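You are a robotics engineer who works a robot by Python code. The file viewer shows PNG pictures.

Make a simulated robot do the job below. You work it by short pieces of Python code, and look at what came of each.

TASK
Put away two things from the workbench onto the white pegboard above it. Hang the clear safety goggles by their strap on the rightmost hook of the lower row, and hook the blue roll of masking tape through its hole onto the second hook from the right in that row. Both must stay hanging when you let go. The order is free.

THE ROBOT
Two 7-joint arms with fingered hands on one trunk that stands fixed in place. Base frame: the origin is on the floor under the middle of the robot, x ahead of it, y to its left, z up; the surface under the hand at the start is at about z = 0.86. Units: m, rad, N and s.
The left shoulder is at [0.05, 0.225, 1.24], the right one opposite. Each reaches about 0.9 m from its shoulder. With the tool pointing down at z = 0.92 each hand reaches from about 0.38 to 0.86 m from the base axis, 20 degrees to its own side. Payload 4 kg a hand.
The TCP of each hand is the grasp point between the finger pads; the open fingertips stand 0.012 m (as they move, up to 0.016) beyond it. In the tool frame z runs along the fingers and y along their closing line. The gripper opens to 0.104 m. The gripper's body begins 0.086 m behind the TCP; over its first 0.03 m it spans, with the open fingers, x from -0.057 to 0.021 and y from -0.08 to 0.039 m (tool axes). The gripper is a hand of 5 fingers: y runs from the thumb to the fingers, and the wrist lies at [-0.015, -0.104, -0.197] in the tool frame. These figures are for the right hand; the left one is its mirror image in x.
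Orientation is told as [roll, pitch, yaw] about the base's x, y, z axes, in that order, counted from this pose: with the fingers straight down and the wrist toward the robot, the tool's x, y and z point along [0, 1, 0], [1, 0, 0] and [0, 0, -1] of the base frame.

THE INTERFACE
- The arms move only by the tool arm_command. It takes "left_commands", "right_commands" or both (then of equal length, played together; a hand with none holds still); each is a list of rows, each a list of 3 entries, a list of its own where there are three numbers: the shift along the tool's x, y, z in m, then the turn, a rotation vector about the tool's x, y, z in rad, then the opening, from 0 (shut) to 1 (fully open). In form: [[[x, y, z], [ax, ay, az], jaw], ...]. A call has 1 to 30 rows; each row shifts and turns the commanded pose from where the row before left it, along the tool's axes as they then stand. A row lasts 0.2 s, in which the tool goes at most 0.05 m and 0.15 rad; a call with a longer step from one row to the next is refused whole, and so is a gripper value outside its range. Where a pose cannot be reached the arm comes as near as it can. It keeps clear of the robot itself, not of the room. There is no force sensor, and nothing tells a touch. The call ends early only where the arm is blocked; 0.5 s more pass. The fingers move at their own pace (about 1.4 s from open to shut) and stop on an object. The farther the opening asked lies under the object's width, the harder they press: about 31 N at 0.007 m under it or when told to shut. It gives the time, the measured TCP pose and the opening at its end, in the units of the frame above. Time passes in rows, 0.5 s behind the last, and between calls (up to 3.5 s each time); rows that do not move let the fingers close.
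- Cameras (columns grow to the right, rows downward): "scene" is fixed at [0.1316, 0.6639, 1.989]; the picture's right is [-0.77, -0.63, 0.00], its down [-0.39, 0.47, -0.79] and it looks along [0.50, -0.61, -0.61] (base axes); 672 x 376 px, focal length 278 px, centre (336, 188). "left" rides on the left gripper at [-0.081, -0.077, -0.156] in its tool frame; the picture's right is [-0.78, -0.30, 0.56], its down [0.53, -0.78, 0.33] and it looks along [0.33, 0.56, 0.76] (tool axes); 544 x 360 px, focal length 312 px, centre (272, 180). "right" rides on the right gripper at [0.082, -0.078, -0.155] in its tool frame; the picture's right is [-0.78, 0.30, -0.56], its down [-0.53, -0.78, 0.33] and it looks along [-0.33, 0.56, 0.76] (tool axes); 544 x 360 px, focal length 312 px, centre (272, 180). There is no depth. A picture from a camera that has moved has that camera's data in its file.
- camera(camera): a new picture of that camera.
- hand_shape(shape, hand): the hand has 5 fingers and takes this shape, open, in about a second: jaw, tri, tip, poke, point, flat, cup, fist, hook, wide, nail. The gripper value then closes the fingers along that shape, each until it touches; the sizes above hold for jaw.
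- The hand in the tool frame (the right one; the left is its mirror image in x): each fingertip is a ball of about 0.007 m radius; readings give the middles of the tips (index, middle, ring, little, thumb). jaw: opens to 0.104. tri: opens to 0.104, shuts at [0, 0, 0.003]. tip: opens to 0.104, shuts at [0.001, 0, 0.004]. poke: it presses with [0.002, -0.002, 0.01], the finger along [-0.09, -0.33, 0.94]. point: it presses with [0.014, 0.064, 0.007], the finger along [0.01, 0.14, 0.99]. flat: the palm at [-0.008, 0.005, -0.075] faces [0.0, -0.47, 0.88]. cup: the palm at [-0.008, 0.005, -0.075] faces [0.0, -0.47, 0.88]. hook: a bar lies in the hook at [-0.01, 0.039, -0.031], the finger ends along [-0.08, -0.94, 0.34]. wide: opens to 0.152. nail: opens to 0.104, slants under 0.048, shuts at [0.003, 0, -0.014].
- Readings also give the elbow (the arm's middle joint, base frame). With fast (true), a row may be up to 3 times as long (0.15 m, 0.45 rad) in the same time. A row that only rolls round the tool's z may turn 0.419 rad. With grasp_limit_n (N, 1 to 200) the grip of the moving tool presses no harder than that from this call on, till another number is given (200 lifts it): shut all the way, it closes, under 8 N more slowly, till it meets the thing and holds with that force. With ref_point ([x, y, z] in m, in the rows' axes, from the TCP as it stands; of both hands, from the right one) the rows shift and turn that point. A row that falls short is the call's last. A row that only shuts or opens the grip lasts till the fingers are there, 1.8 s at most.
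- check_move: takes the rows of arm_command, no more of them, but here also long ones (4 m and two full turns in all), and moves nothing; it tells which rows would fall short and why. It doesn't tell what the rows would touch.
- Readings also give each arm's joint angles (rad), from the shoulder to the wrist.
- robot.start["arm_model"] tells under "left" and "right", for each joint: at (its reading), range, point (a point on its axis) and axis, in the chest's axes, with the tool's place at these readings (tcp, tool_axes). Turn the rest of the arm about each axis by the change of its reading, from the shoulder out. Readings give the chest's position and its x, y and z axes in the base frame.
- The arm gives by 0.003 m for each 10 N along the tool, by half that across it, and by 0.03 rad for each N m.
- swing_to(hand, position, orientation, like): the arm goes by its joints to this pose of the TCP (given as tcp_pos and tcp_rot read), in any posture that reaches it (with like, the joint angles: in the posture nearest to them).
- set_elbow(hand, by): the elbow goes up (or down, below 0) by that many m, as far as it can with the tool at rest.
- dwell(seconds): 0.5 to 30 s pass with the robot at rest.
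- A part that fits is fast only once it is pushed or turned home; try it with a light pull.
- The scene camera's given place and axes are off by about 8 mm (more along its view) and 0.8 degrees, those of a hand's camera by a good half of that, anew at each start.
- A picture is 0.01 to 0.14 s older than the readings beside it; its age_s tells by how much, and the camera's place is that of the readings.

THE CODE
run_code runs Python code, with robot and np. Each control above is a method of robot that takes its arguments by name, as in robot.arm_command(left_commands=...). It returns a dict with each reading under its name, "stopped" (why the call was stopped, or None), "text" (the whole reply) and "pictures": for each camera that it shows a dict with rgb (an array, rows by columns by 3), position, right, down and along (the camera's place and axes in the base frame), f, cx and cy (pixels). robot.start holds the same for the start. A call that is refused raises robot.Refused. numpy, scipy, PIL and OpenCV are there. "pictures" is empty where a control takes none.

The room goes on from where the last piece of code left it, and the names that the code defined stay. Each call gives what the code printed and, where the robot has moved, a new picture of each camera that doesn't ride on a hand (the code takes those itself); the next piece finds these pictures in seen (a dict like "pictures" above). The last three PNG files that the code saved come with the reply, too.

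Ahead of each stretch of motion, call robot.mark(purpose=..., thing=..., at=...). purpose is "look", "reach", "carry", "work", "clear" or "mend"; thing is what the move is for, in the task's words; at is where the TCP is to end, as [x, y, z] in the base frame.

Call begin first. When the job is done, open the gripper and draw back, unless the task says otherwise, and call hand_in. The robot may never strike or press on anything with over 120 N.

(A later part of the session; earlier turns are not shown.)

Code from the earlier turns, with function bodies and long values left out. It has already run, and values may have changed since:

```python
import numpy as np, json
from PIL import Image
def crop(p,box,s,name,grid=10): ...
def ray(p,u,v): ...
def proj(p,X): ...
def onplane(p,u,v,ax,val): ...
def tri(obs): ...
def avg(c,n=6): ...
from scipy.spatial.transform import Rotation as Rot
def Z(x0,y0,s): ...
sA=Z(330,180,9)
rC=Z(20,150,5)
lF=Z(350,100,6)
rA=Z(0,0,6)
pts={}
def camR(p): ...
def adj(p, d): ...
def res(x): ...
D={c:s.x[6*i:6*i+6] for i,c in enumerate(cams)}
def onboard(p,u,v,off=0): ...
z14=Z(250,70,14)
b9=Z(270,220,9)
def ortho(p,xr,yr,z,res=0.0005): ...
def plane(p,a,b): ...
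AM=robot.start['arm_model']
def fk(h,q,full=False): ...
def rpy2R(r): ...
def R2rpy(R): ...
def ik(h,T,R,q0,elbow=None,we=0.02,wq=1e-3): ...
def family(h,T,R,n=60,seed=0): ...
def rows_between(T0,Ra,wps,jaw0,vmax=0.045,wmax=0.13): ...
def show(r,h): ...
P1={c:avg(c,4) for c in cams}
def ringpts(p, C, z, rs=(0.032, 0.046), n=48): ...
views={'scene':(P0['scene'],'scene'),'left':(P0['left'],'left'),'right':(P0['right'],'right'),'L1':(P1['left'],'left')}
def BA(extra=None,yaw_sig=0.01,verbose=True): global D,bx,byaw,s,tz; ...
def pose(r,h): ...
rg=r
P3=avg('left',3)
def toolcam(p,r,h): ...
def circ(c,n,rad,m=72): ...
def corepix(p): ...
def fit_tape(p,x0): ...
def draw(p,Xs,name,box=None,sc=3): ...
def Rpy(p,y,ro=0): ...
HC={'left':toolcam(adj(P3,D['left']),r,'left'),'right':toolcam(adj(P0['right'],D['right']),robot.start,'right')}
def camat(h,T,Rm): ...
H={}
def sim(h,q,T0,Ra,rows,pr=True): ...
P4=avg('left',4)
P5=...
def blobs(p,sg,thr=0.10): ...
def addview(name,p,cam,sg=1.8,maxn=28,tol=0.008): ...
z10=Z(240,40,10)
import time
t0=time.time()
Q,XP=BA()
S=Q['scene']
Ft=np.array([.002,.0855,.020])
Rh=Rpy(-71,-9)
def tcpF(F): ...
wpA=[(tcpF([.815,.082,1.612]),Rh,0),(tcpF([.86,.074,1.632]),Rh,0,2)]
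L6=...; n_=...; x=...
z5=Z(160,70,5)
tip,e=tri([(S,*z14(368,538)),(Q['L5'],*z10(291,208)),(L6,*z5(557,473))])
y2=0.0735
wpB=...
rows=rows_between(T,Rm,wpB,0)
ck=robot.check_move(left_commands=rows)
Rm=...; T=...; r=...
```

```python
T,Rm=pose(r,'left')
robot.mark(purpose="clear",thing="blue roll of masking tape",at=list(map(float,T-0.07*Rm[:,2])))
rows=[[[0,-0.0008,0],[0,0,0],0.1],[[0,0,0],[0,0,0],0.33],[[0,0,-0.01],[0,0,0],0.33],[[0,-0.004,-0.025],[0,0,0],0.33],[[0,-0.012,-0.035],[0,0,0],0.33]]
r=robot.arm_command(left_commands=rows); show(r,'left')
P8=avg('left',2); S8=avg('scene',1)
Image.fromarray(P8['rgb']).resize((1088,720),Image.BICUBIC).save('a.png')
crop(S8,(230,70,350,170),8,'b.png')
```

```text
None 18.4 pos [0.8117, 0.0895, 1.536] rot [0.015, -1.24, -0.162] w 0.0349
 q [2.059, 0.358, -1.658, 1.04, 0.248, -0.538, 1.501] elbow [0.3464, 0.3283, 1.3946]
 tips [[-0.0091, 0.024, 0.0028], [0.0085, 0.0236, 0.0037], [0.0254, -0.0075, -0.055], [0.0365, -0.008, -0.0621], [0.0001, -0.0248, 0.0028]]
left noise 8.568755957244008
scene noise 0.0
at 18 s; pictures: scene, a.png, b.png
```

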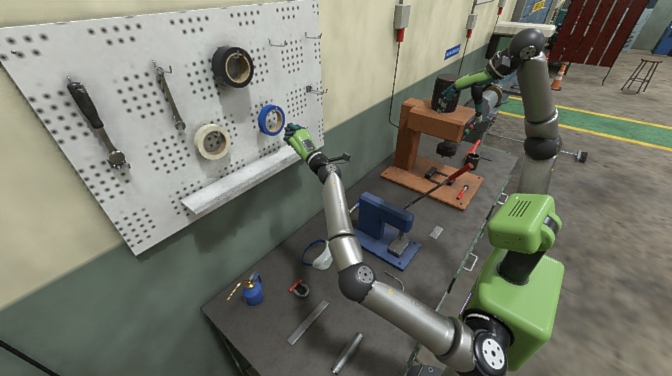

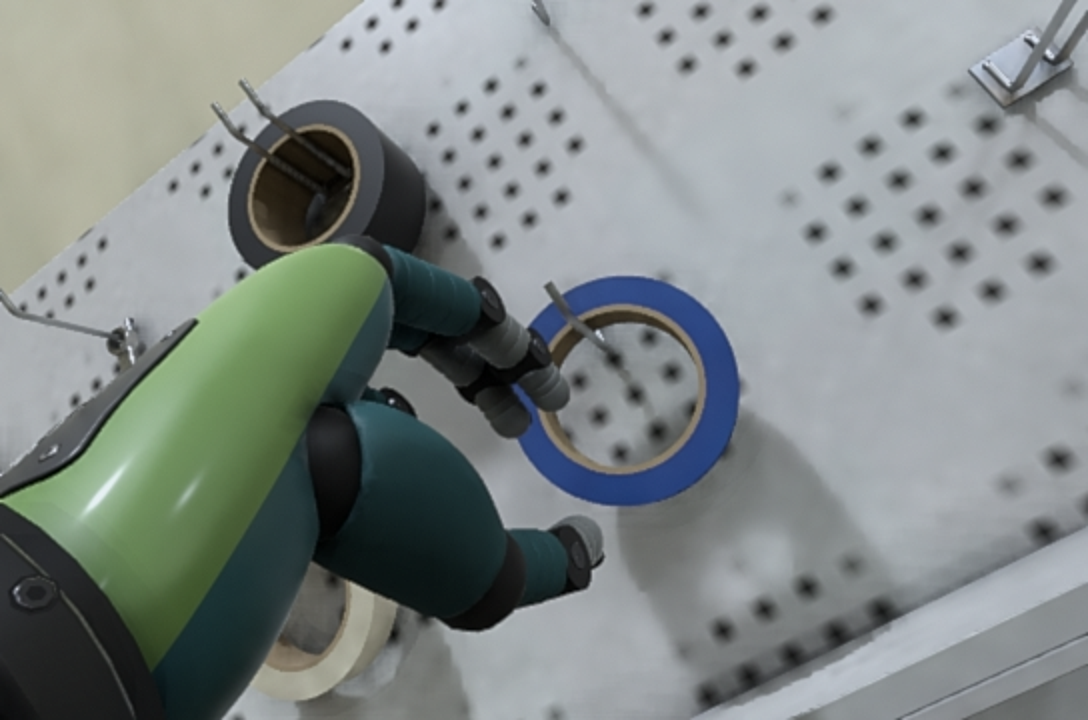

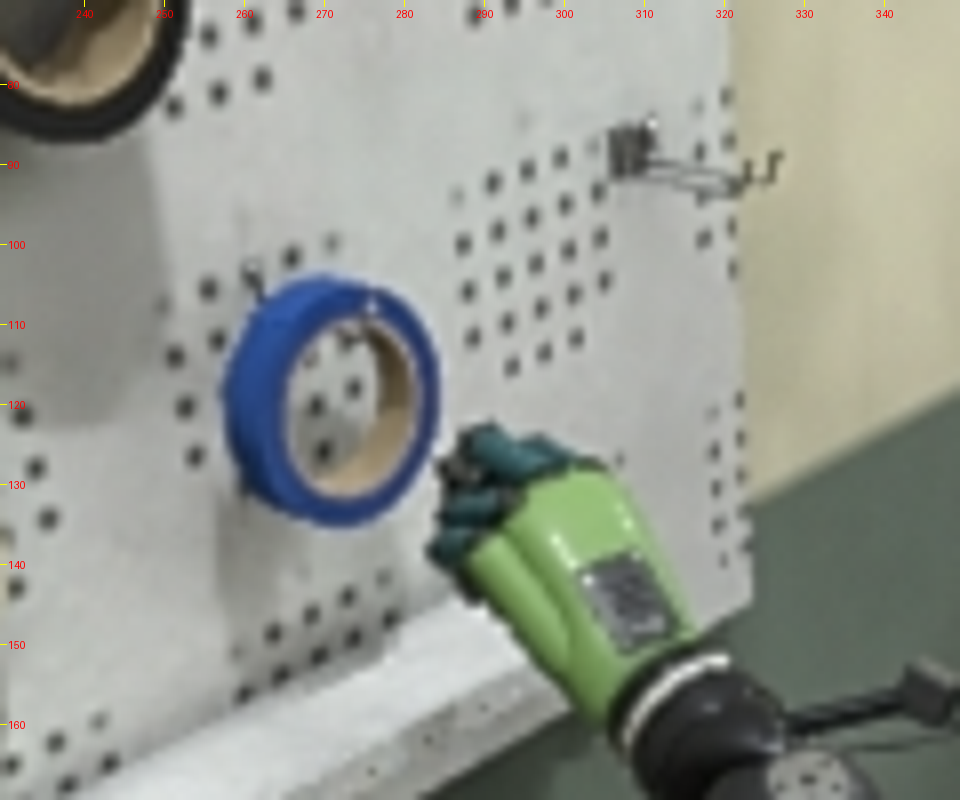

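```python
rL=r
rows_=[np.hstack([ortho(Q[c],(.67,.87),(-.07,.13),z) for c in ['L4','left','right']]) for z in (0.890,0.912,0.922)]
Image.fromarray(np.vstack(rows_)).save('a.png')
print(Q['L4']['position'])
g7=Z(340,50,7)
print('corner R',tri([(Q['scene'],*b9(502,181)),(Q['left'],*lF(415,127)),(Q['right'],*rA(848,817)),(Q['L4'],*g7(727,104))]))
```

```text
[0.3756 0.1042 1.2119]
corner R (array([ 0.7861, -0.037 ,  0.9166]), [array([-0.2, -0.4]), array([0.1, 0.2]), array([-0.3, -0.2]), array([1. , 0.4])])
at 18 s; pictures: a.png
```

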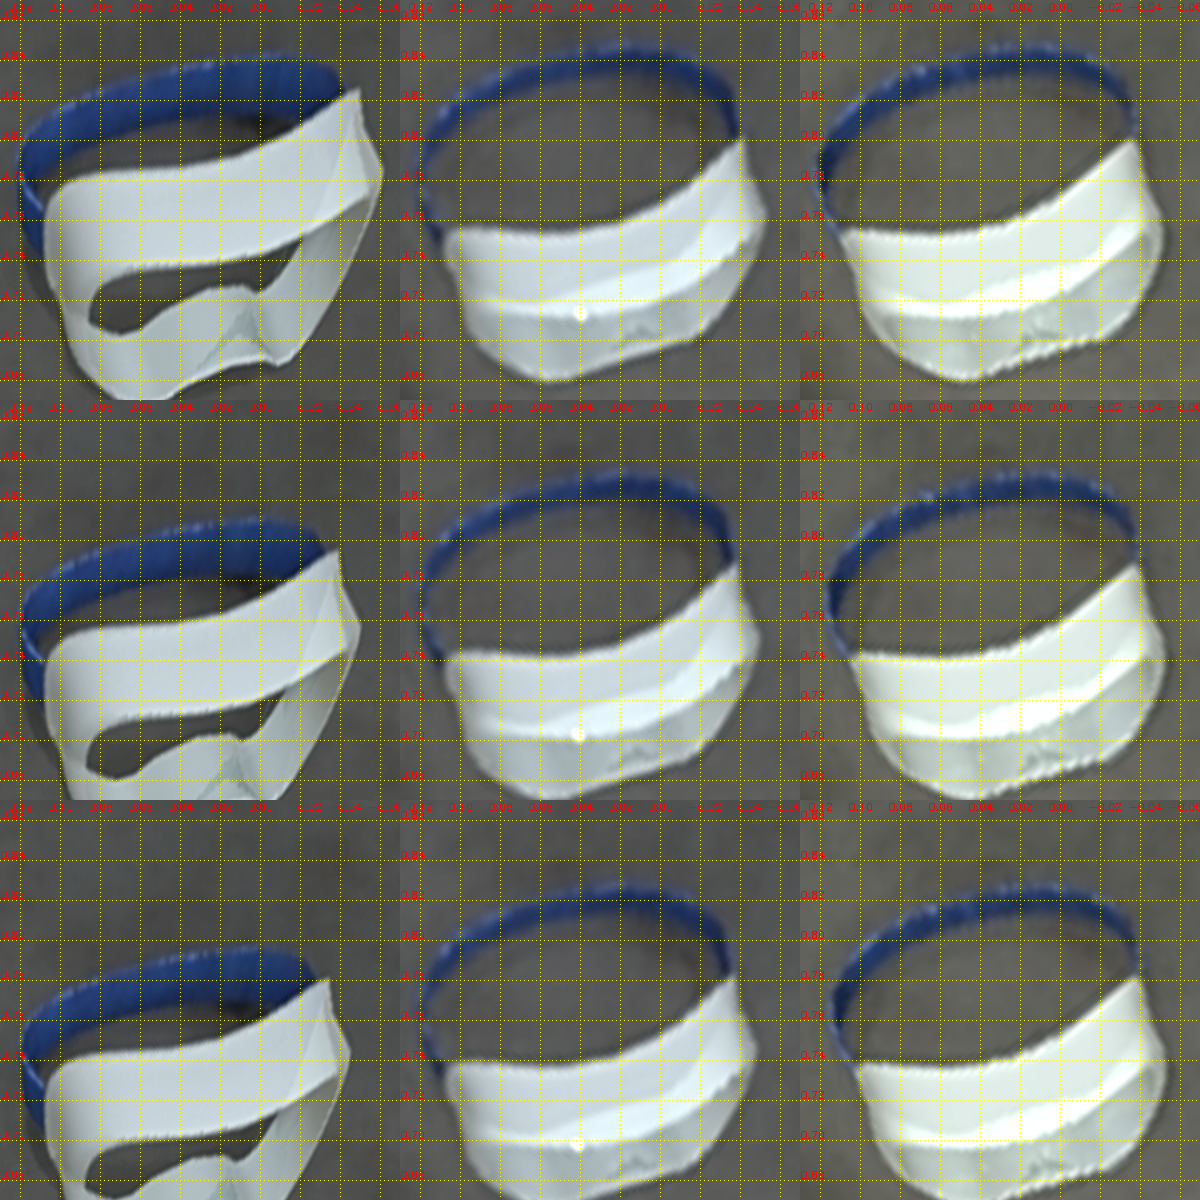

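```python
S=Q['scene'];Rr=Q['right']
hb=tri([(S,380+345/5,60+593/5),(Rr,*rC(965,815))])[0]
o,n=plane(S,sA(670,258),sA(1000,35)); o2,d=ray(Rr,*rC(885,465)); lo=o2+((o-o2)@n)/(d@n)*d
dirn=(hb-lo)/np.linalg.norm(hb-lo)
ts=np.linspace(0,.2,201); e=[np.linalg.norm(proj(S,hb+t*dirn)-[380+455/5,60+525/5]) for t in ts]; lt=hb+ts[np.argmin(e)]*dirn
print('lever',lo,hb,lt,min(e))
# head
h5=Z(380,60,5)
print('head?',[onplane(S,*h5(*a),2,z) for z in (1.5,1.56) for a in [(545,815),(668,668),(860,680),(790,835)]])
LEV=np.linspace(lo,lt,40); LEVr=np.where(np.linalg.norm(LEV-lo,axis=1)>np.linalg.norm(hb-lo),.014,.009)
def segd(Pts,a,b):
    t=np.clip((Pts-a)@(b-a)/((b-a)@(b-a)),0,1); return np.linalg.norm(Pts-a-t[:,None]*(b-a),axis=1)
def boxd(Pts,lo_,hi_): return np.linalg.norm(np.maximum(np.maximum(lo_-Pts,Pts-hi_),0),axis=1)
def caps(h,q):
    T,Rt,Ps,_=fk(h,q,True); sx=1 if h=='right' else -1
    cam=T+Rt@np.array([.082*sx,-.078,-.155]); kn=T+Rt@np.array([-.017*sx,0.01,-.07])
    return [(Ps[1],Ps[3],.06),(Ps[3],Ps[5],.055),(Ps[5],kn,.05),(kn,T,.045),(Ps[6],cam,.025)]
def clear(q,other=None):
    c1=c2=c3=9
    for a,b,rad in caps('right',q):
        c1=min(c1,(segd(LEV,a,b)-LEVr-rad).min()); Pp=np.linspace(a,b,15)
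        c2=min(c2,boxd(Pp,np.array([.43,-.29,.86]),np.array([.73,-.2,1.135])).min()-rad)
        if other is not None:
            for a2,b2,r2 in other: c3=min(c3,segd(Pp,a2,b2).min()-rad-r2)
    return np.round([c1,c2,c3],3)
Tg=np.array([.7175,.021,.923]); Rg=Rpy(0,16)
for q,E in family('right',Tg,Rg,40):
    if q[5]<0: print(np.round(q,2),E,clear(q))
# finger chain in the tool frame, from the picture with the opening at 0.045
tcam=HC['left']
for nm,uv in [('mcp',(372,262)),('pip',(470,305)),('dip',(520,347)),('tip',(541,374))]:
    print(nm,onplane(tcam,uv[0]/2,uv[1]/2,0,-0.0085))
for nm,uv in [('th_ip',(575,572)),('th_mp',(490,575))]:
    print(nm,onplane(tcam,uv[0]/2,uv[1]/2,0,-0.003))
```

```text
lever [ 0.5216 -0.2929  1.082 ] [ 0.3479 -0.2844  1.3575] [ 0.2909 -0.2816  1.4479] 0.9772393885467137
head? [array([0.1498, 0.0527, 1.5   ]), array([ 0.1305, -0.1115,  1.5   ]), array([ 0.0457, -0.1658,  1.5   ]), array([ 0.0534, -0.0071,  1.5   ]), array([0.1472, 0.1283, 1.56  ]), array([ 0.1303, -0.0159,  1.56  ]), array([ 0.0558, -0.0636,  1.56  ]), array([0.0625, 0.0758, 1.56  ])]
[ 1.78 -0.09 -2.57  0.99  1.86 -0.41  0.86] [ 0.3933 -0.1832  1.2975] [0.032 0.067 9.   ]
[ 1.52  0.12 -1.9   0.99  1.23 -0.76  0.85] [ 0.3991 -0.2472  1.2168] [-0.017  0.002  9.   ]
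[ 1.36  0.14 -1.56  0.99  0.98 -0.92  0.74] [ 0.3914 -0.2553  1.1661] [ 0.005 -0.034  9.   ]
[ 1.1   0.06 -1.    0.99  0.58 -1.13  0.5 ] [ 0.3666 -0.2308  1.0895] [ 0.066 -0.039  9.   ]
[ 1.07  0.05 -0.94  0.99  0.54 -1.14  0.47] [ 0.3633 -0.2256  1.0828] [ 0.073 -0.034  9.   ]
[ 1.04  0.03 -0.87  0.99  0.48 -1.16  0.44] [ 0.3593 -0.2188  1.0751] [ 0.081 -0.027  9.   ]
[ 0.87 -0.27 -0.2   0.99 -0.05 -1.24  0.05] [ 0.3188 -0.127   1.0374] [0.156 0.051 9.   ]
[ 0.86 -0.31 -0.14  0.99 -0.1  -1.24  0.02] [ 0.3154 -0.1171  1.038 ] [0.162 0.058 9.   ]
[ 0.86 -0.32 -0.12  0.99 -0.12 -1.24  0.  ] [ 0.3143 -0.1136  1.0384] [0.164 0.061 9.   ]
mcp [-0.0085  0.0374 -0.0709]
pip [-0.0085  0.0444 -0.0301]
dip [-0.0085  0.0376 -0.007 ]
tip [-0.0085  0.0293  0.0009]
th_ip [-0.003  -0.0378 -0.0117]
th_mp [-0.003  -0.041  -0.0487]
at 18 s; pictures: none, as the robot has not moved
```

```python
from scipy.optimize import minimize
qR0=np.array(rL['right_joint angles'])
TL,RL=pose(rL,'left')
Tpark=np.array([.66,.42,1.47]); Rpark=Rpy(-71,-45)
rowsL=rows_between(TL,RL,[([.76,.15,1.52],Rpy(-71,-15),.6),(Tpark,Rpark,1.0)],.33)
qLs=sim('left',rL['left_joint angles'],TL,RL,rowsL,False); print(len(rowsL),np.round(qLs[-1],2),fk('left',qLs[-1],True)[2][[3,5]])
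capL=caps('left',qLs[-1])
Tpg=np.array([.70,.016,1.03])
qpg,e1,e2,E=ik('right',Tpg,Rg,np.array([1.0,-.3,-.1,1.1,-.1,-1.3,0]),elbow=np.array([.32,-.115,1.06]),we=.01); print(qpg,e1,E,clear(qpg,capL))
HEAD=(np.array([.03,-.10,1.42]),np.array([.16,.10,1.57]))
def headc(q):
    return min(boxd(np.linspace(a,b,15),*HEAD).min()-rad for a,b,rad in caps('right',q))
def evalpath(qs,n=12,pr=True):
    for a,b in zip(qs[:-1],qs[1:]):
        Ta,Tb=fk('right',a)[0],fk('right',b)[0]
        for t in np.linspace(0,1,n+1):
            q=a+(b-a)*t; T_,R_,Ps,_=fk('right',q,True)
            print(round(t,2),T_.round(2),np.degrees(R2rpy(R_)).round(),'el',Ps[3].round(2),clear(q,capL),round(headc(q),3),round(float(segd(T_[None],Ta,Tb)[0]),2))
        print()
qv=np.array([2.35,-.30,-1.3,.75,1.5,-1.3,.5])
evalpath([qR0,qv,qpg],8)
```

```text
9 [ 2.16  1.08 -1.92  0.97  0.29  0.88  1.7 ] [[0.2056 0.5242 1.3357]
 [0.5147 0.5865 1.4355]]
[ 0.9445 -0.3261 -0.1309  1.1761 -0.1019 -1.5082  0.0074] 8.817797624388403e-07 [ 0.3296 -0.1104  1.0623] [0.154 0.06  0.305]
0.0 [ 0.35 -0.18  1.65] [ 0. -0.  0.] el [ 0.12 -0.32  1.57] [0.118 0.334 0.33 ] 0.109 0.0
0.12 [ 0.39 -0.13  1.65] [-3. -3.  3.] el [ 0.15 -0.29  1.57] [0.1   0.334 0.33 ] 0.097 0.02
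0.25 [ 0.42 -0.08  1.63] [-5. -6.  7.] el [ 0.17 -0.26  1.57] [0.083 0.333 0.33 ] 0.085 0.04
0.38 [ 0.45 -0.02  1.62] [-7. -9. 11.] el [ 0.19 -0.24  1.56] [0.069 0.33  0.33 ] 0.064 0.05
0.5 [0.48 0.03 1.6 ] [ -9. -11.  17.] el [ 0.22 -0.21  1.55] [0.06  0.325 0.33 ] 0.051 0.06
0.62 [0.5  0.09 1.57] [-10. -13.  22.] el [ 0.24 -0.18  1.53] [0.058 0.317 0.294] 0.037 0.05
0.75 [0.51 0.15 1.55] [-10. -15.  28.] el [ 0.25 -0.15  1.52] [0.063 0.308 0.233] 0.023 0.04
0.88 [0.51 0.2  1.52] [-10. -17.  34.] el [ 0.27 -0.13  1.5 ] [0.075 0.298 0.178] 0.012 0.02
1.0 [0.51 0.26 1.49] [ -8. -19.  40.] el [ 0.28 -0.1   1.47] [0.091 0.288 0.134] 0.007 0.0

0.0 [0.51 0.26 1.49] [ -8. -19.  40.] el [ 0.28 -0.1   1.47] [0.091 0.288 0.134] 0.007 0.0
0.12 [0.53 0.26 1.45] [ -9. -17.  43.] el [ 0.32 -0.1   1.43] [0.09  0.255 0.115] 0.035 0.02
0.25 [0.56 0.26 1.41] [ -8. -17.  45.] el [ 0.34 -0.1   1.39] [0.091 0.215 0.109] 0.066 0.04
0.38 [0.59 0.25 1.37] [ -7. -17.  45.] el [ 0.37 -0.1   1.33] [0.095 0.169 0.109] 0.094 0.06
0.5 [0.62 0.22 1.33] [ -5. -17.  43.] el [ 0.38 -0.1   1.28] [0.105 0.122 0.131] 0.121 0.07
0.62 [0.65 0.19 1.27] [ -3. -16.  38.] el [ 0.38 -0.11  1.22] [0.115 0.079 0.181] 0.143 0.07
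0.75 [0.68 0.14 1.21] [ -1. -13.  32.] el [ 0.37 -0.11  1.17] [0.129 0.054 0.243] 0.159 0.07
0.88 [0.7  0.09 1.13] [ 1. -8. 24.] el [ 0.36 -0.11  1.11] [0.15  0.058 0.3  ] 0.159 0.05
1.0 [0.7  0.02 1.03] [ 0. -0. 16.] el [ 0.33 -0.11  1.06] [0.154 0.06  0.305] 0.159 0.0
at 18 s; pictures: none, as the robot has not moved
```

```python
def clear_f(q):
    c1=c2=c4=9
    for a,b,rad in caps('right',q):
        c1=min(c1,(segd(LEV,a,b)-LEVr-rad).min()); Pp=np.linspace(a,b,15)
        c2=min(c2,boxd(Pp,np.array([.43,-.29,.86]),np.array([.73,-.2,1.135])).min()-rad); c4=min(c4,boxd(Pp,*HEAD).min()-rad)
    return c1,c2,c4
rgR=np.array(AM['right']['range'])
def cost(qv):
    qs=[qR0+(qv-qR0)*t for t in np.linspace(0,1,7)]+[qv+(qpg-qv)*t for t in np.linspace(0,1,11)[1:]]
    F=[fk('right',q) for q in qs]; C=np.array([clear_f(q) for q in qs])
    c=sum(np.linalg.norm(a[0]-b[0])+.15*Rot.from_matrix(a[1]@b[1].T).magnitude() for a,b in zip(F[:-1],F[1:]))
    c+=.15*(np.linalg.norm(qv-qR0)+np.linalg.norm(qpg-qv))
    c+=300*((np.maximum(.062-C[:,0],0)**2).sum()+(np.maximum(.05-C[:,1],0)**2).sum()+(np.maximum(.025-C[:,2],0)**2).sum())*10
    return c
o=minimize(cost,np.array([2.2,-.25,-.8,.9,1.0,-1.5,.3]),method='L-BFGS-B',bounds=[(a+.08,b-.08) for a,b in rgR],options={'maxiter':60}); qv=o.x; print(o.fun,qv)
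evalpath([qR0,qv,qpg],8)
```

```text
1.9352025546175726 [ 2.5011 -0.1689 -1.5834  0.4689  1.687  -1.9063  0.5599]
0.0 [ 0.35 -0.18  1.65] [ 0. -0.  0.] el [ 0.12 -0.32  1.57] [0.118 0.334 0.33 ] 0.109 0.0
0.12 [ 0.37 -0.15  1.65] [-1. -0. -1.] el [ 0.14 -0.3   1.57] [0.104 0.334 0.33 ] 0.1 0.01
0.25 [ 0.4  -0.13  1.64] [-3. -0. -1.] el [ 0.16 -0.27  1.57] [0.091 0.334 0.33 ] 0.09 0.02
0.38 [ 0.42 -0.11  1.63] [-4.  0. -1.] el [ 0.18 -0.25  1.57] [0.079 0.332 0.33 ] 0.08 0.02
0.5 [ 0.44 -0.08  1.61] [-5.  0. -1.] el [ 0.19 -0.23  1.56] [0.069 0.33  0.33 ] 0.069 0.02
0.62 [ 0.46 -0.06  1.6 ] [-6.  1. -1.] el [ 0.21 -0.21  1.55] [0.063 0.326 0.33 ] 0.054 0.02
0.75 [ 0.48 -0.03  1.58] [-7.  1. -1.] el [ 0.23 -0.19  1.54] [0.06  0.321 0.328] 0.04 0.02
0.88 [ 0.5  -0.01  1.56] [-7.  2. -1.] el [ 0.24 -0.17  1.53] [0.062 0.314 0.324] 0.028 0.01
1.0 [0.51 0.02 1.53] [-8.  3. -1.] el [ 0.25 -0.15  1.51] [0.068 0.307 0.319] 0.018 0.0

0.0 [0.51 0.02 1.53] [-8.  3. -1.] el [ 0.25 -0.15  1.51] [0.068 0.307 0.319] 0.018 0.0
0.12 [0.56 0.05 1.46] [-13.   6.   8.] el [ 0.3  -0.14  1.47] [0.058 0.276 0.275] 0.032 0.03
0.25 [0.59 0.08 1.39] [-14.   8.  16.] el [ 0.34 -0.13  1.42] [0.063 0.235 0.228] 0.059 0.06
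0.38 [0.61 0.11 1.33] [-13.   7.  24.] el [ 0.36 -0.13  1.36] [0.07  0.186 0.207] 0.087 0.09
0.5 [0.63 0.12 1.27] [-10.   5.  29.] el [ 0.38 -0.12  1.3 ] [0.085 0.132 0.206] 0.115 0.11
0.62 [0.65 0.13 1.23] [-7.  2. 31.] el [ 0.38 -0.12  1.24] [0.098 0.08  0.219] 0.139 0.11
0.75 [0.67 0.11 1.18] [-4. -1. 30.] el [ 0.38 -0.12  1.18] [0.116 0.048 0.25 ] 0.158 0.1
0.88 [0.69 0.08 1.11] [-1. -2. 24.] el [ 0.36 -0.11  1.12] [0.143 0.052 0.303] 0.159 0.06
1.0 [0.7  0.02 1.03] [ 0. -0. 16.] el [ 0.33 -0.11  1.06] [0.154 0.06  0.305] 0.159 0.0
at 18 s; pictures: none, as the robot has not moved
```

```python
ck=robot.check_move(left_commands=rowsL); print(ck['text'])
if 'every row is in reach' in ck['text']:
    robot.mark(purpose="clear",thing="blue roll of masking tape",at=list(map(float,Tpark)))
    r=robot.arm_command(left_commands=rowsL); show(r,'left')
    P9=avg('left',4); r9=r
    Image.fromarray(P9['rgb']).resize((1088,720),Image.BICUBIC).save('a.png')
```

```text
every row is in reach
left fingertips at the last pose, as now bent (base frame): [[0.663, 0.405, 1.492], [0.675, 0.418, 1.492], [0.64, 0.476, 1.482], [0.643, 0.489, 1.483], [0.657, 0.424, 1.446]]
None 20.7 pos [0.6613, 0.4208, 1.468] rot [0.001, -1.239, -0.788] w 0.1028
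 q [2.18, 1.068, -1.967, 0.958, 0.328, 0.892, 1.686] elbow [0.2038, 0.5232, 1.3408]
 tips [[-0.0086, 0.0569, 0.003], [0.0085, 0.0589, 0.0039], [0.0254, -0.0075, -0.055], [0.0365, -0.008, -0.0621], [-0.001, -0.0597, 0.002]]
left noise 6.861716205509987
at 21 s; pictures: scene, a.png
```

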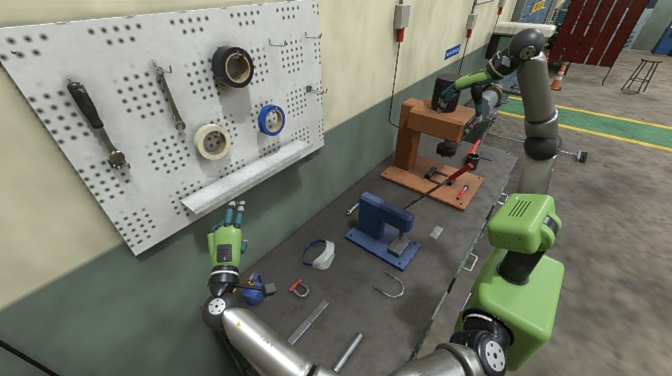

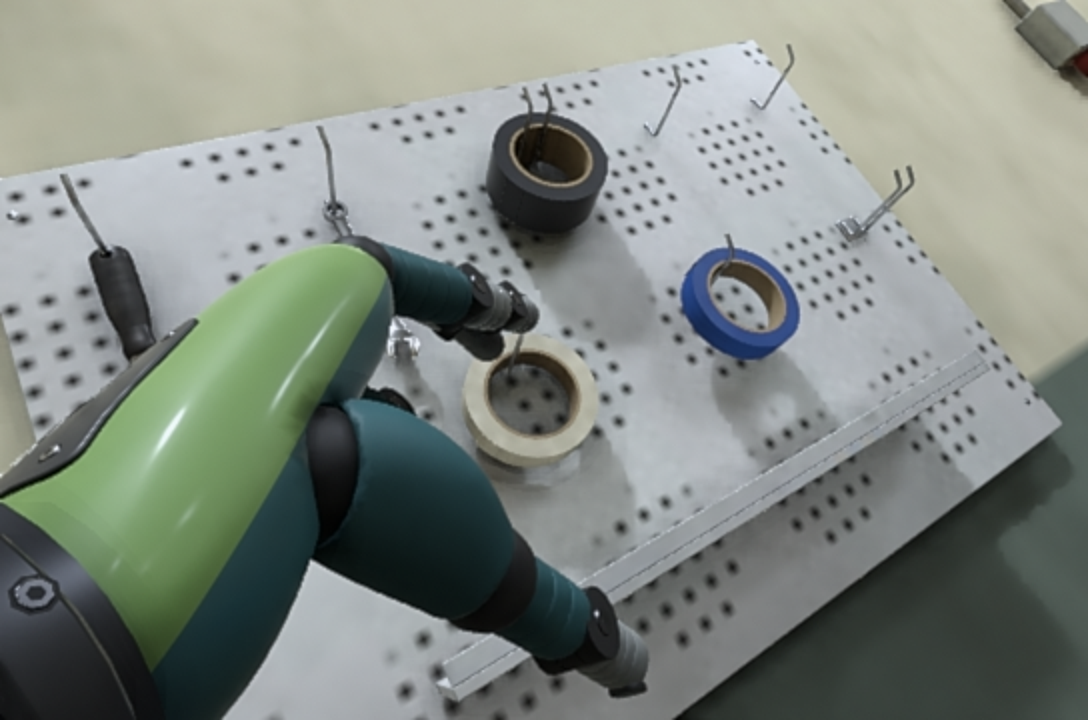

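```python
capL=caps('left',np.array(r['left_joint angles']))
robot.mark(purpose="reach",thing="clear safety goggles",at=list(map(float,Tpg)))
r=robot.hand_shape(shape='tri',hand='right')
Tv,Rv=fk('right',qv)
r=robot.swing_to(hand='right',position=list(map(float,Tv)),orientation=list(map(float,R2rpy(Rv))),like=list(map(float,qv))); show(r,'right'); print(r['text'][:300])
print(qv, clear(np.array(r['right_joint angles']),capL))
PR1=avg('right',4); rr1=r
Image.fromarray(PR1['rgb']).resize((1088,720),Image.BICUBIC).save('a.png')
evalpath([np.array(r['right_joint angles']),qpg],8)
```

```text
None 23.2 pos [0.515, 0.0202, 1.5323] rot [-0.144, 0.057, -0.009] w 0.1019
 q [2.505, -0.171, -1.602, 0.466, 1.707, -1.902, 0.555] elbow [0.2542, -0.1487, 1.5125]
 tips [[0.0081, 0.0582, 0.0035], [-0.0085, 0.0593, 0.0035], [-0.0253, -0.0072, -0.0553], [-0.0375, -0.0089, -0.0601], [0.0, -0.0604, 0.0018]]
time_s: 23.2
left_tcp_pos: [0.6616, 0.4203, 1.4684]
left_tcp_rot: [0.0, -1.237, -0.787]
left_grip_width: 0.101
left_shape: tri
left_fingertips: [[-0.0086, 0.0569, 0.003], [0.0085, 0.0589, 0.0039], [0.0254, -0.0075, -0.055], [0.0365, -0.008, -0.0621], [0.0004, -0.0599, 0.0025]]
left_joint angles: [2.
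[ 2.5011 -0.1689 -1.5834  0.4689  1.687  -1.9063  0.5599] [0.069 0.308 0.318]
right noise 3.361091347328505
0.0 [0.51 0.02 1.53] [-8.  3. -1.] el [ 0.25 -0.15  1.51] [0.069 0.308 0.318] 0.017 0.0
0.12 [0.56 0.05 1.46] [-13.   6.   8.] el [ 0.3  -0.14  1.47] [0.059 0.277 0.276] 0.032 0.03
0.25 [0.59 0.08 1.39] [-14.   8.  16.] el [ 0.34 -0.13  1.42] [0.064 0.235 0.229] 0.058 0.06
0.38 [0.61 0.11 1.33] [-13.   8.  24.] el [ 0.36 -0.13  1.36] [0.071 0.186 0.208] 0.087 0.09
0.5 [0.63 0.13 1.27] [-11.   6.  30.] el [ 0.38 -0.12  1.3 ] [0.085 0.132 0.207] 0.114 0.11
0.62 [0.65 0.13 1.23] [-7.  2. 32.] el [ 0.38 -0.12  1.24] [0.098 0.081 0.22 ] 0.139 0.12
0.75 [0.67 0.12 1.17] [-4. -1. 30.] el [ 0.38 -0.12  1.18] [0.116 0.048 0.25 ] 0.158 0.1
0.88 [0.69 0.08 1.11] [-1. -2. 24.] el [ 0.36 -0.11  1.12] [0.143 0.052 0.303] 0.159 0.06
1.0 [0.7  0.02 1.03] [ 0. -0. 16.] el [ 0.33 -0.11  1.06] [0.154 0.06  0.305] 0.159 0.0
at 23 s; pictures: scene, a.png
```

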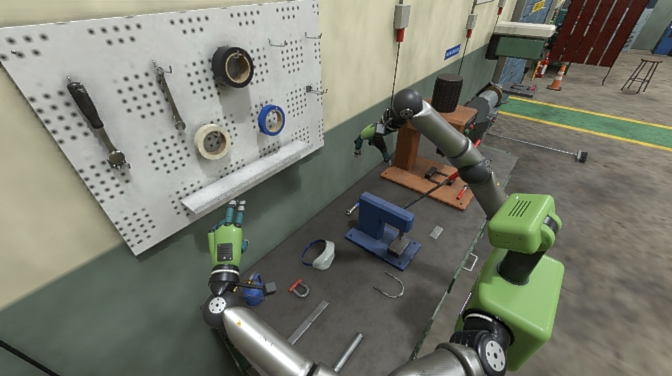

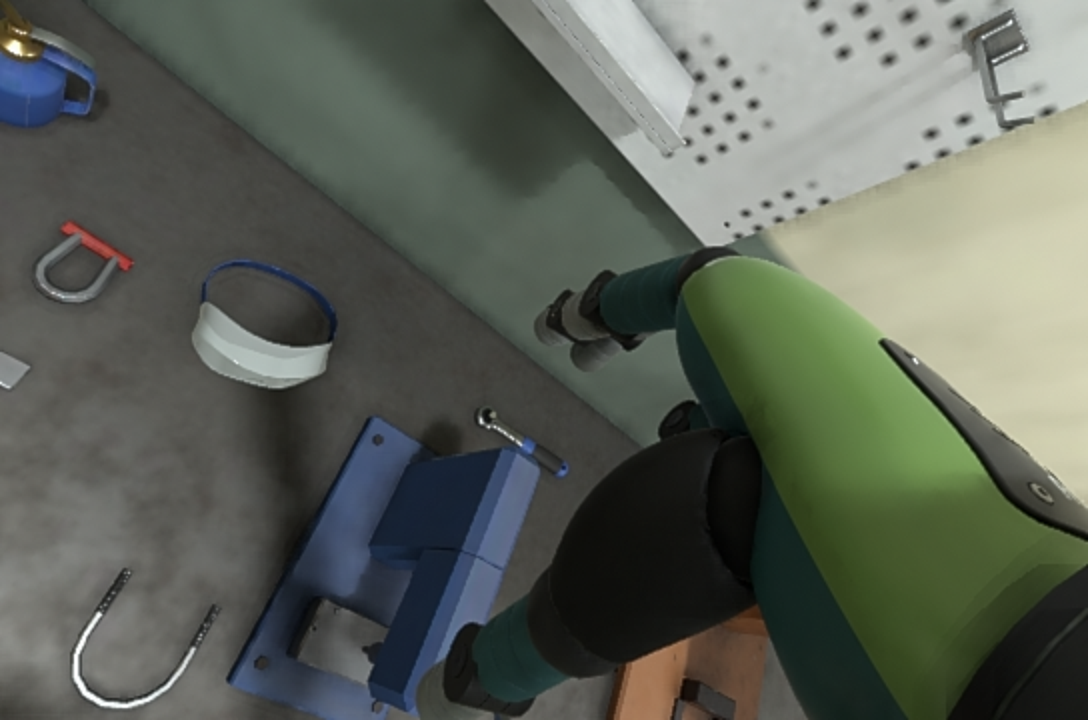

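```python
robot.mark(purpose="reach",thing="clear safety goggles",at=list(map(float,Tpg)))
r=robot.swing_to(hand='right',position=list(map(float,Tpg)),orientation=list(map(float,R2rpy(Rg))),like=list(map(float,qpg))); show(r,'right')
print(qpg, clear(np.array(r['right_joint angles']),capL))
PR2=avg('right',6); rr2=r
Image.fromarray(PR2['rgb']).resize((1088,720),Image.BICUBIC).save('a.png')
R2c=adj(PR2,D['right']); R1c=adj(PR1,D['right'])
rows_=[np.hstack([ortho(c,(.67,.87),(-.07,.13),z) for c in [Q['L4'],R1c,R2c]]) for z in (0.887,0.924,0.932)]
Image.fromarray(np.vstack(rows_)).save('b.png')
```

```text
None 26.7 pos [0.7003, 0.0155, 1.0295] rot [0.0, 0.002, 0.281] w 0.1019
 q [1.052, -0.044, -0.588, 1.175, 0.342, -1.471, 0.323] elbow [0.3616, -0.1984, 1.0822]
 tips [[0.0081, 0.0582, 0.0035], [-0.0085, 0.0593, 0.0035], [-0.0253, -0.0072, -0.0553], [-0.0375, -0.0089, -0.0601], [0.0, -0.0604, 0.0018]]
[ 0.9445 -0.3261 -0.1309  1.1761 -0.1019 -1.5082  0.0074] [ 0.085 -0.013  0.329]
right noise 3.4217689922378116
at 27 s; pictures: scene, a.png, b.png
```

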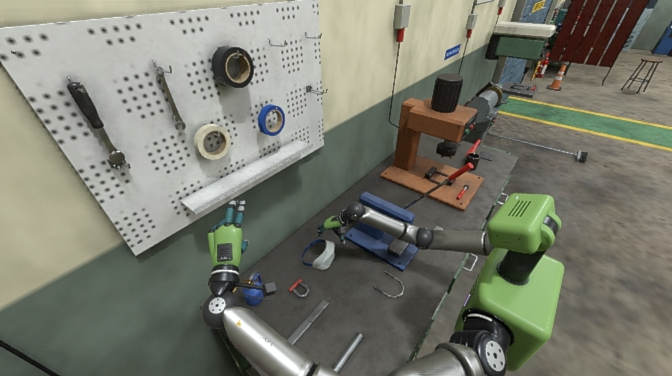

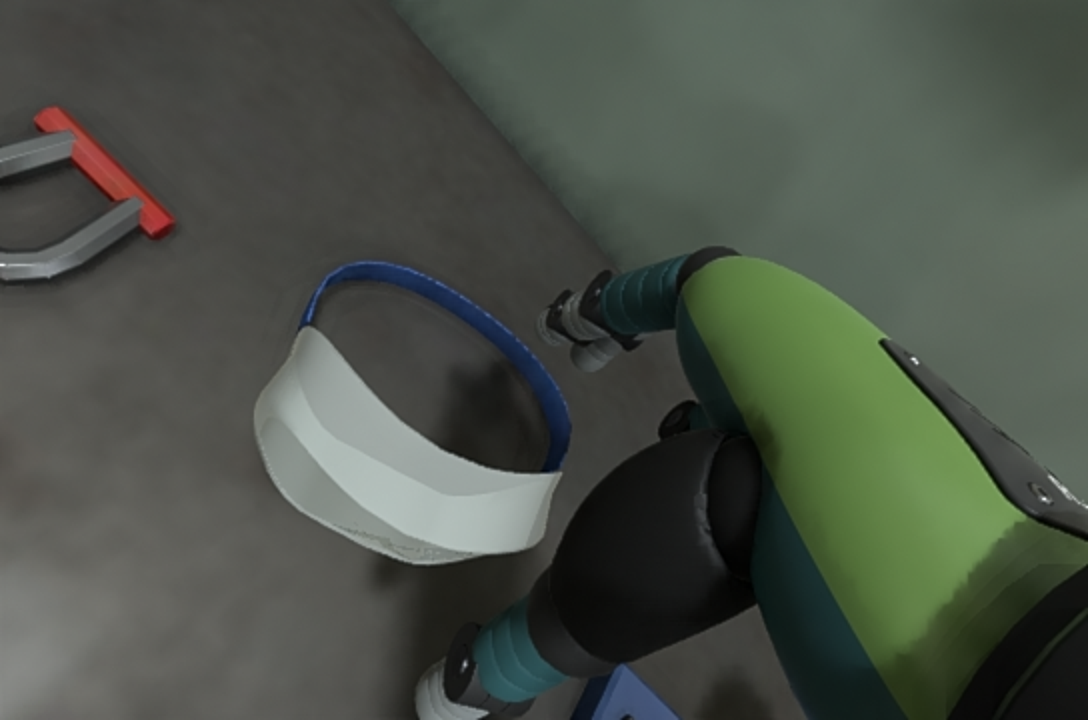

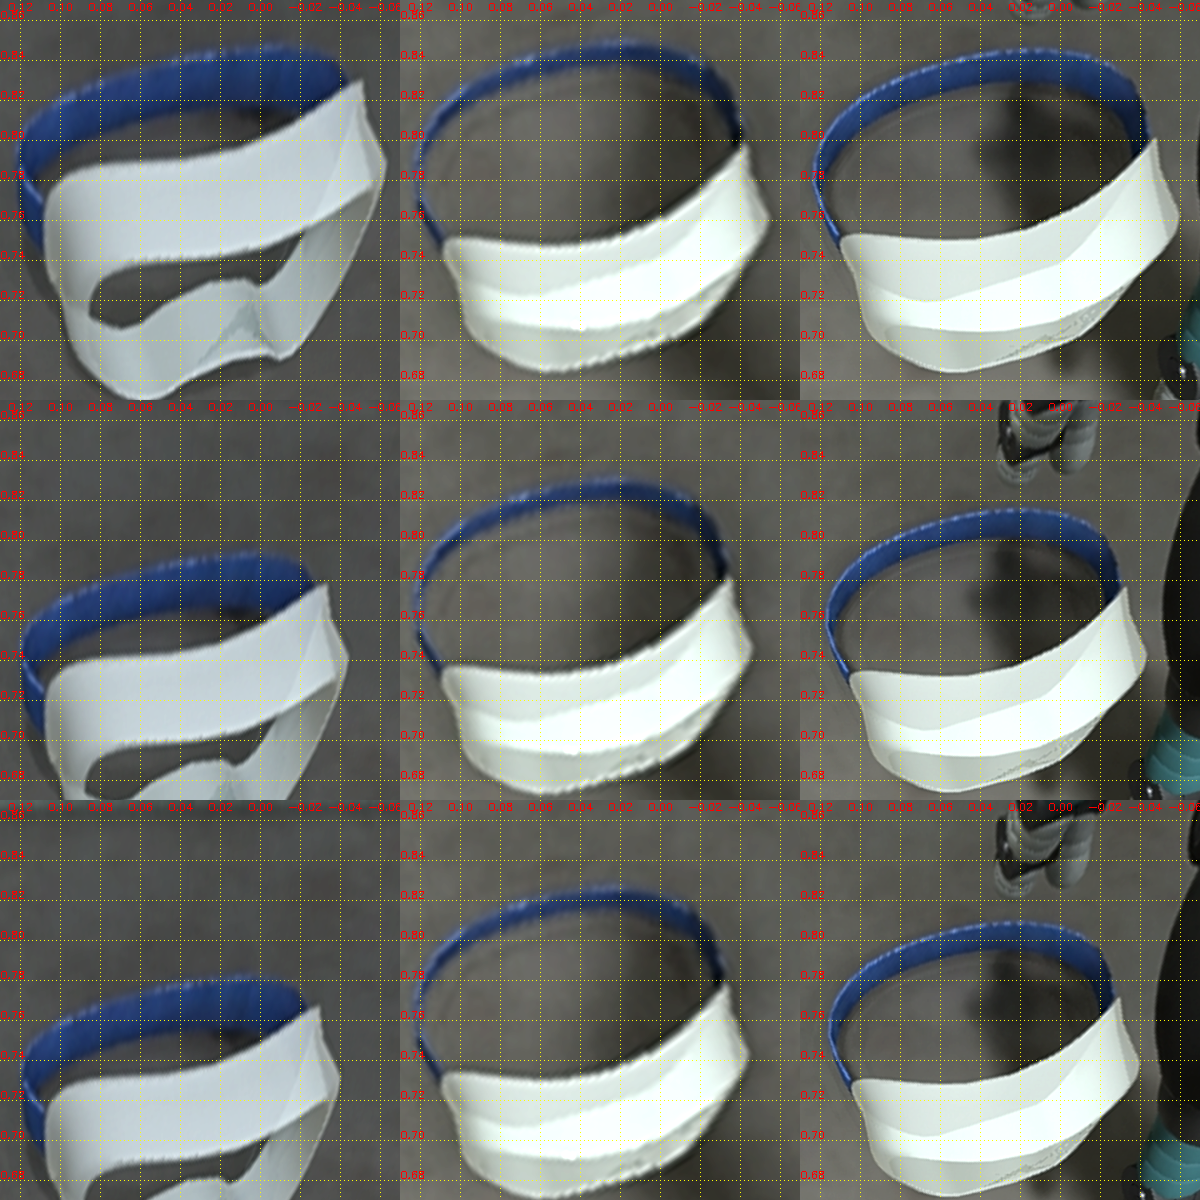

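```python
S10=avg('scene',2)
a=crop(P1['scene'],(340,150,500,280),4,'a.png'); b=crop(S10,(340,150,500,280),4,'a.png')
Image.fromarray(np.hstack([np.array(a),np.array(b)])).save('a.png')
qa=np.array(r['right_joint angles'])
evalpath([np.array(rr1['right_joint angles']),qa],10)
crop(PR1,(100,195,300,360),6,'b.png')
T,Rm=pose(r,'right')
rows=rows_between(T,Rm,[(Tg,Rg,.6)],1)
for q in sim('right',qa,T,Rm,rows): print(clear(q))
```

```text
scene noise 0.39931281133907465
0.0 [0.51 0.02 1.53] [-8.  3. -1.] el [ 0.25 -0.15  1.51] [0.069 0.308 0.318] 0.017 0.0
0.1 [0.56 0.03 1.47] [-10.   6.   3.] el [ 0.29 -0.15  1.48] [0.052 0.285 0.298] 0.032 0.02
0.2 [0.59 0.04 1.42] [-12.   8.   7.] el [ 0.32 -0.15  1.45] [0.045 0.256 0.258] 0.053 0.04
0.3 [0.61 0.05 1.36] [-12.   9.  11.] el [ 0.35 -0.16  1.41] [0.042 0.22  0.233] 0.076 0.05
0.4 [0.63 0.06 1.31] [-11.   9.  15.] el [ 0.37 -0.16  1.37] [0.04  0.179 0.223] 0.099 0.05
0.5 [0.65 0.07 1.26] [-9.  9. 19.] el [ 0.39 -0.17  1.32] [0.043 0.133 0.227] 0.12 0.06
0.6 [0.66 0.07 1.21] [-7.  8. 21.] el [ 0.4  -0.18  1.27] [0.042 0.084 0.242] 0.139 0.06
0.7 [0.68 0.07 1.16] [-5.  6. 22.] el [ 0.4  -0.18  1.22] [0.042 0.037 0.266] 0.156 0.06
0.8 [0.69 0.06 1.12] [-3.  4. 21.] el [ 0.39 -0.19  1.17] [ 0.05  -0.003  0.297] 0.159 0.05
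0.9 [0.69 0.04 1.07] [-1.  2. 19.] el [ 0.38 -0.19  1.13] [ 0.067 -0.015  0.328] 0.159 0.03
1.0 [0.7  0.02 1.03] [ 0.  0. 16.] el [ 0.36 -0.2   1.08] [ 0.085 -0.013  0.329] 0.159 0.0

[0.706  0.0173 0.994 ] [ 1.01 -0.05 -0.6   1.13  0.32 -1.39  0.32] 0.0 [ 0.3551 -0.1974  1.0695]
[0.7118 0.0192 0.9585] [ 0.98 -0.05 -0.62  1.07  0.31 -1.3   0.31] 0.0 [ 0.3493 -0.1948  1.0599]
[0.7175 0.021  0.923 ] [ 0.96 -0.07 -0.63  0.99  0.3  -1.21  0.31] 0.0 [ 0.3446 -0.1903  1.0531]
[ 0.093 -0.011  9.   ]
[ 0.101 -0.007  9.   ]
[ 0.109 -0.002  9.   ]
at 27 s; pictures: a.png, b.png
```

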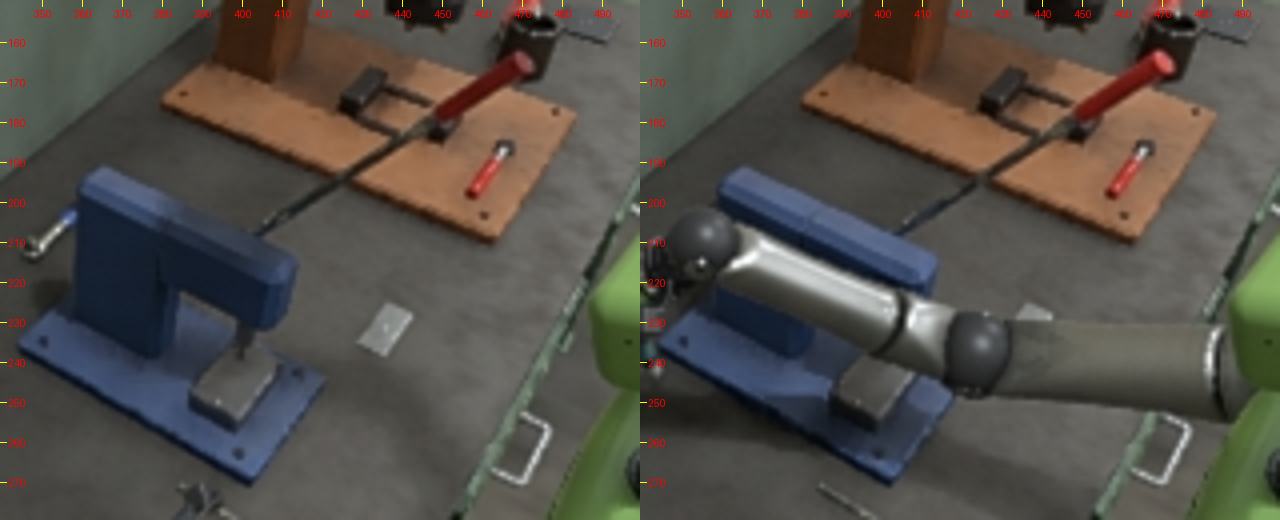

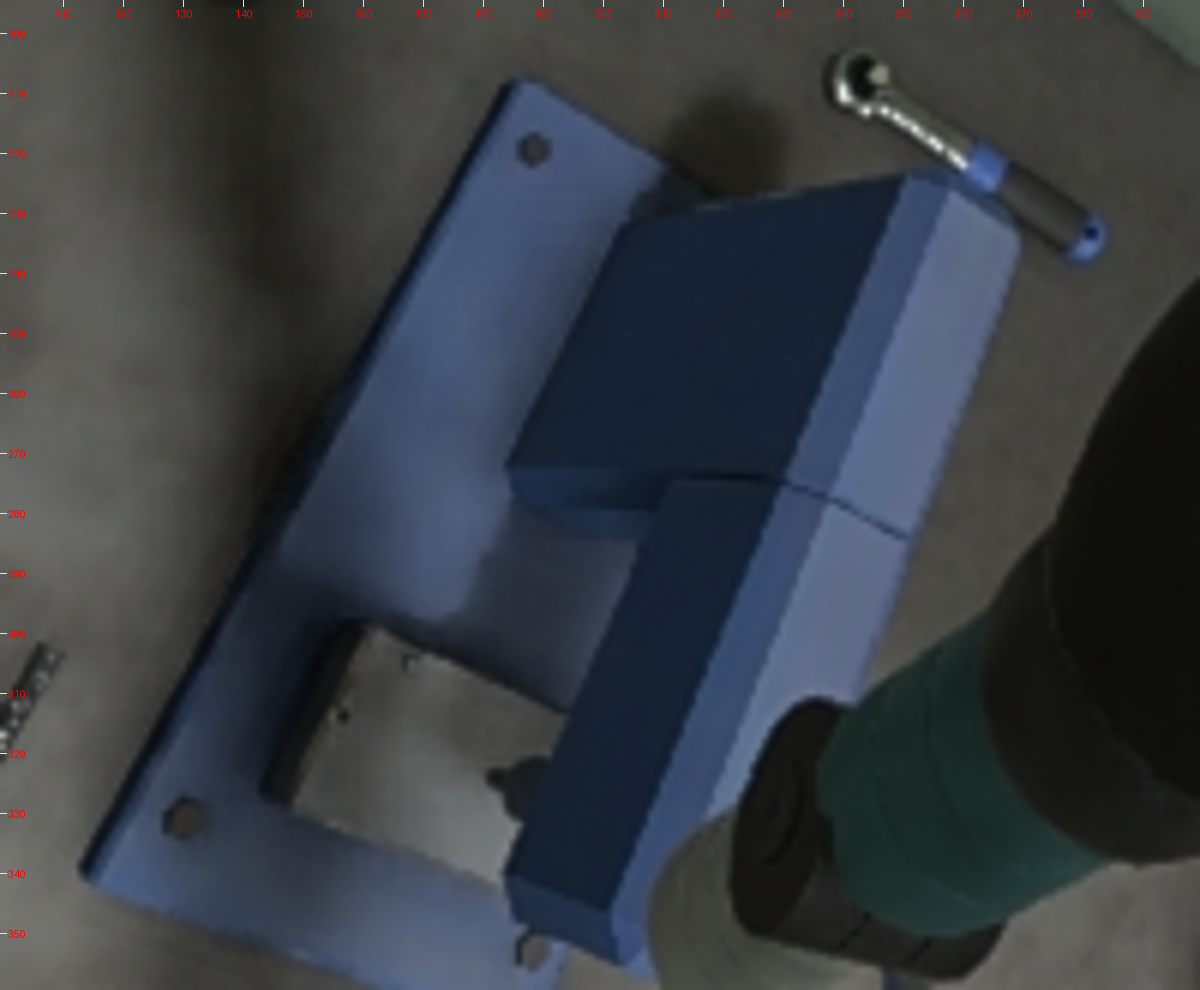

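```python
z6=Z(100,195,6)
views['R1']=(PR1,'right'); views['R2']=(PR2,'right')
pts['h1']['R1']=z6(534,150); pts['h2']['R1']=z6(185,818); pts['u1']['R1']=(63.7,285); pts['u2']['R1']=z6(52,648)
pts['f1']['R1']=(15.5,184)
pts['gR']={'scene':b9(502,181),'left':lF(415,127),'right':rA(848,817),'L4':g7(727,104),'R1':(166.5,171),'R2':(280.5,236)}
print(tri([(R1c,*z6(507,875)),(Q['right'],*rC(650,540))]), tri([(R1c,*z6(612,908)),(Q['right'],*rC(697,508)),(S,*sA(695,360))]))
crop(PR2,(110,110,310,300),6,'a.png')
crop(PR1,(0,100,190,210),6,'b.png')
crop(PR2,(0,40,110,150),6,'c.png')
```

```text
(array([ 0.4513, -0.2178,  1.0417]), [array([ 0.1, -0.1]), array([-0.1,  0.1])]) (array([ 0.453 , -0.2148,  1.1217]), [array([1.3, 0.5]), array([-0.5, -0.3]), array([-0.1,  0.3])])
at 27 s; pictures: a.png, b.png, c.png
```

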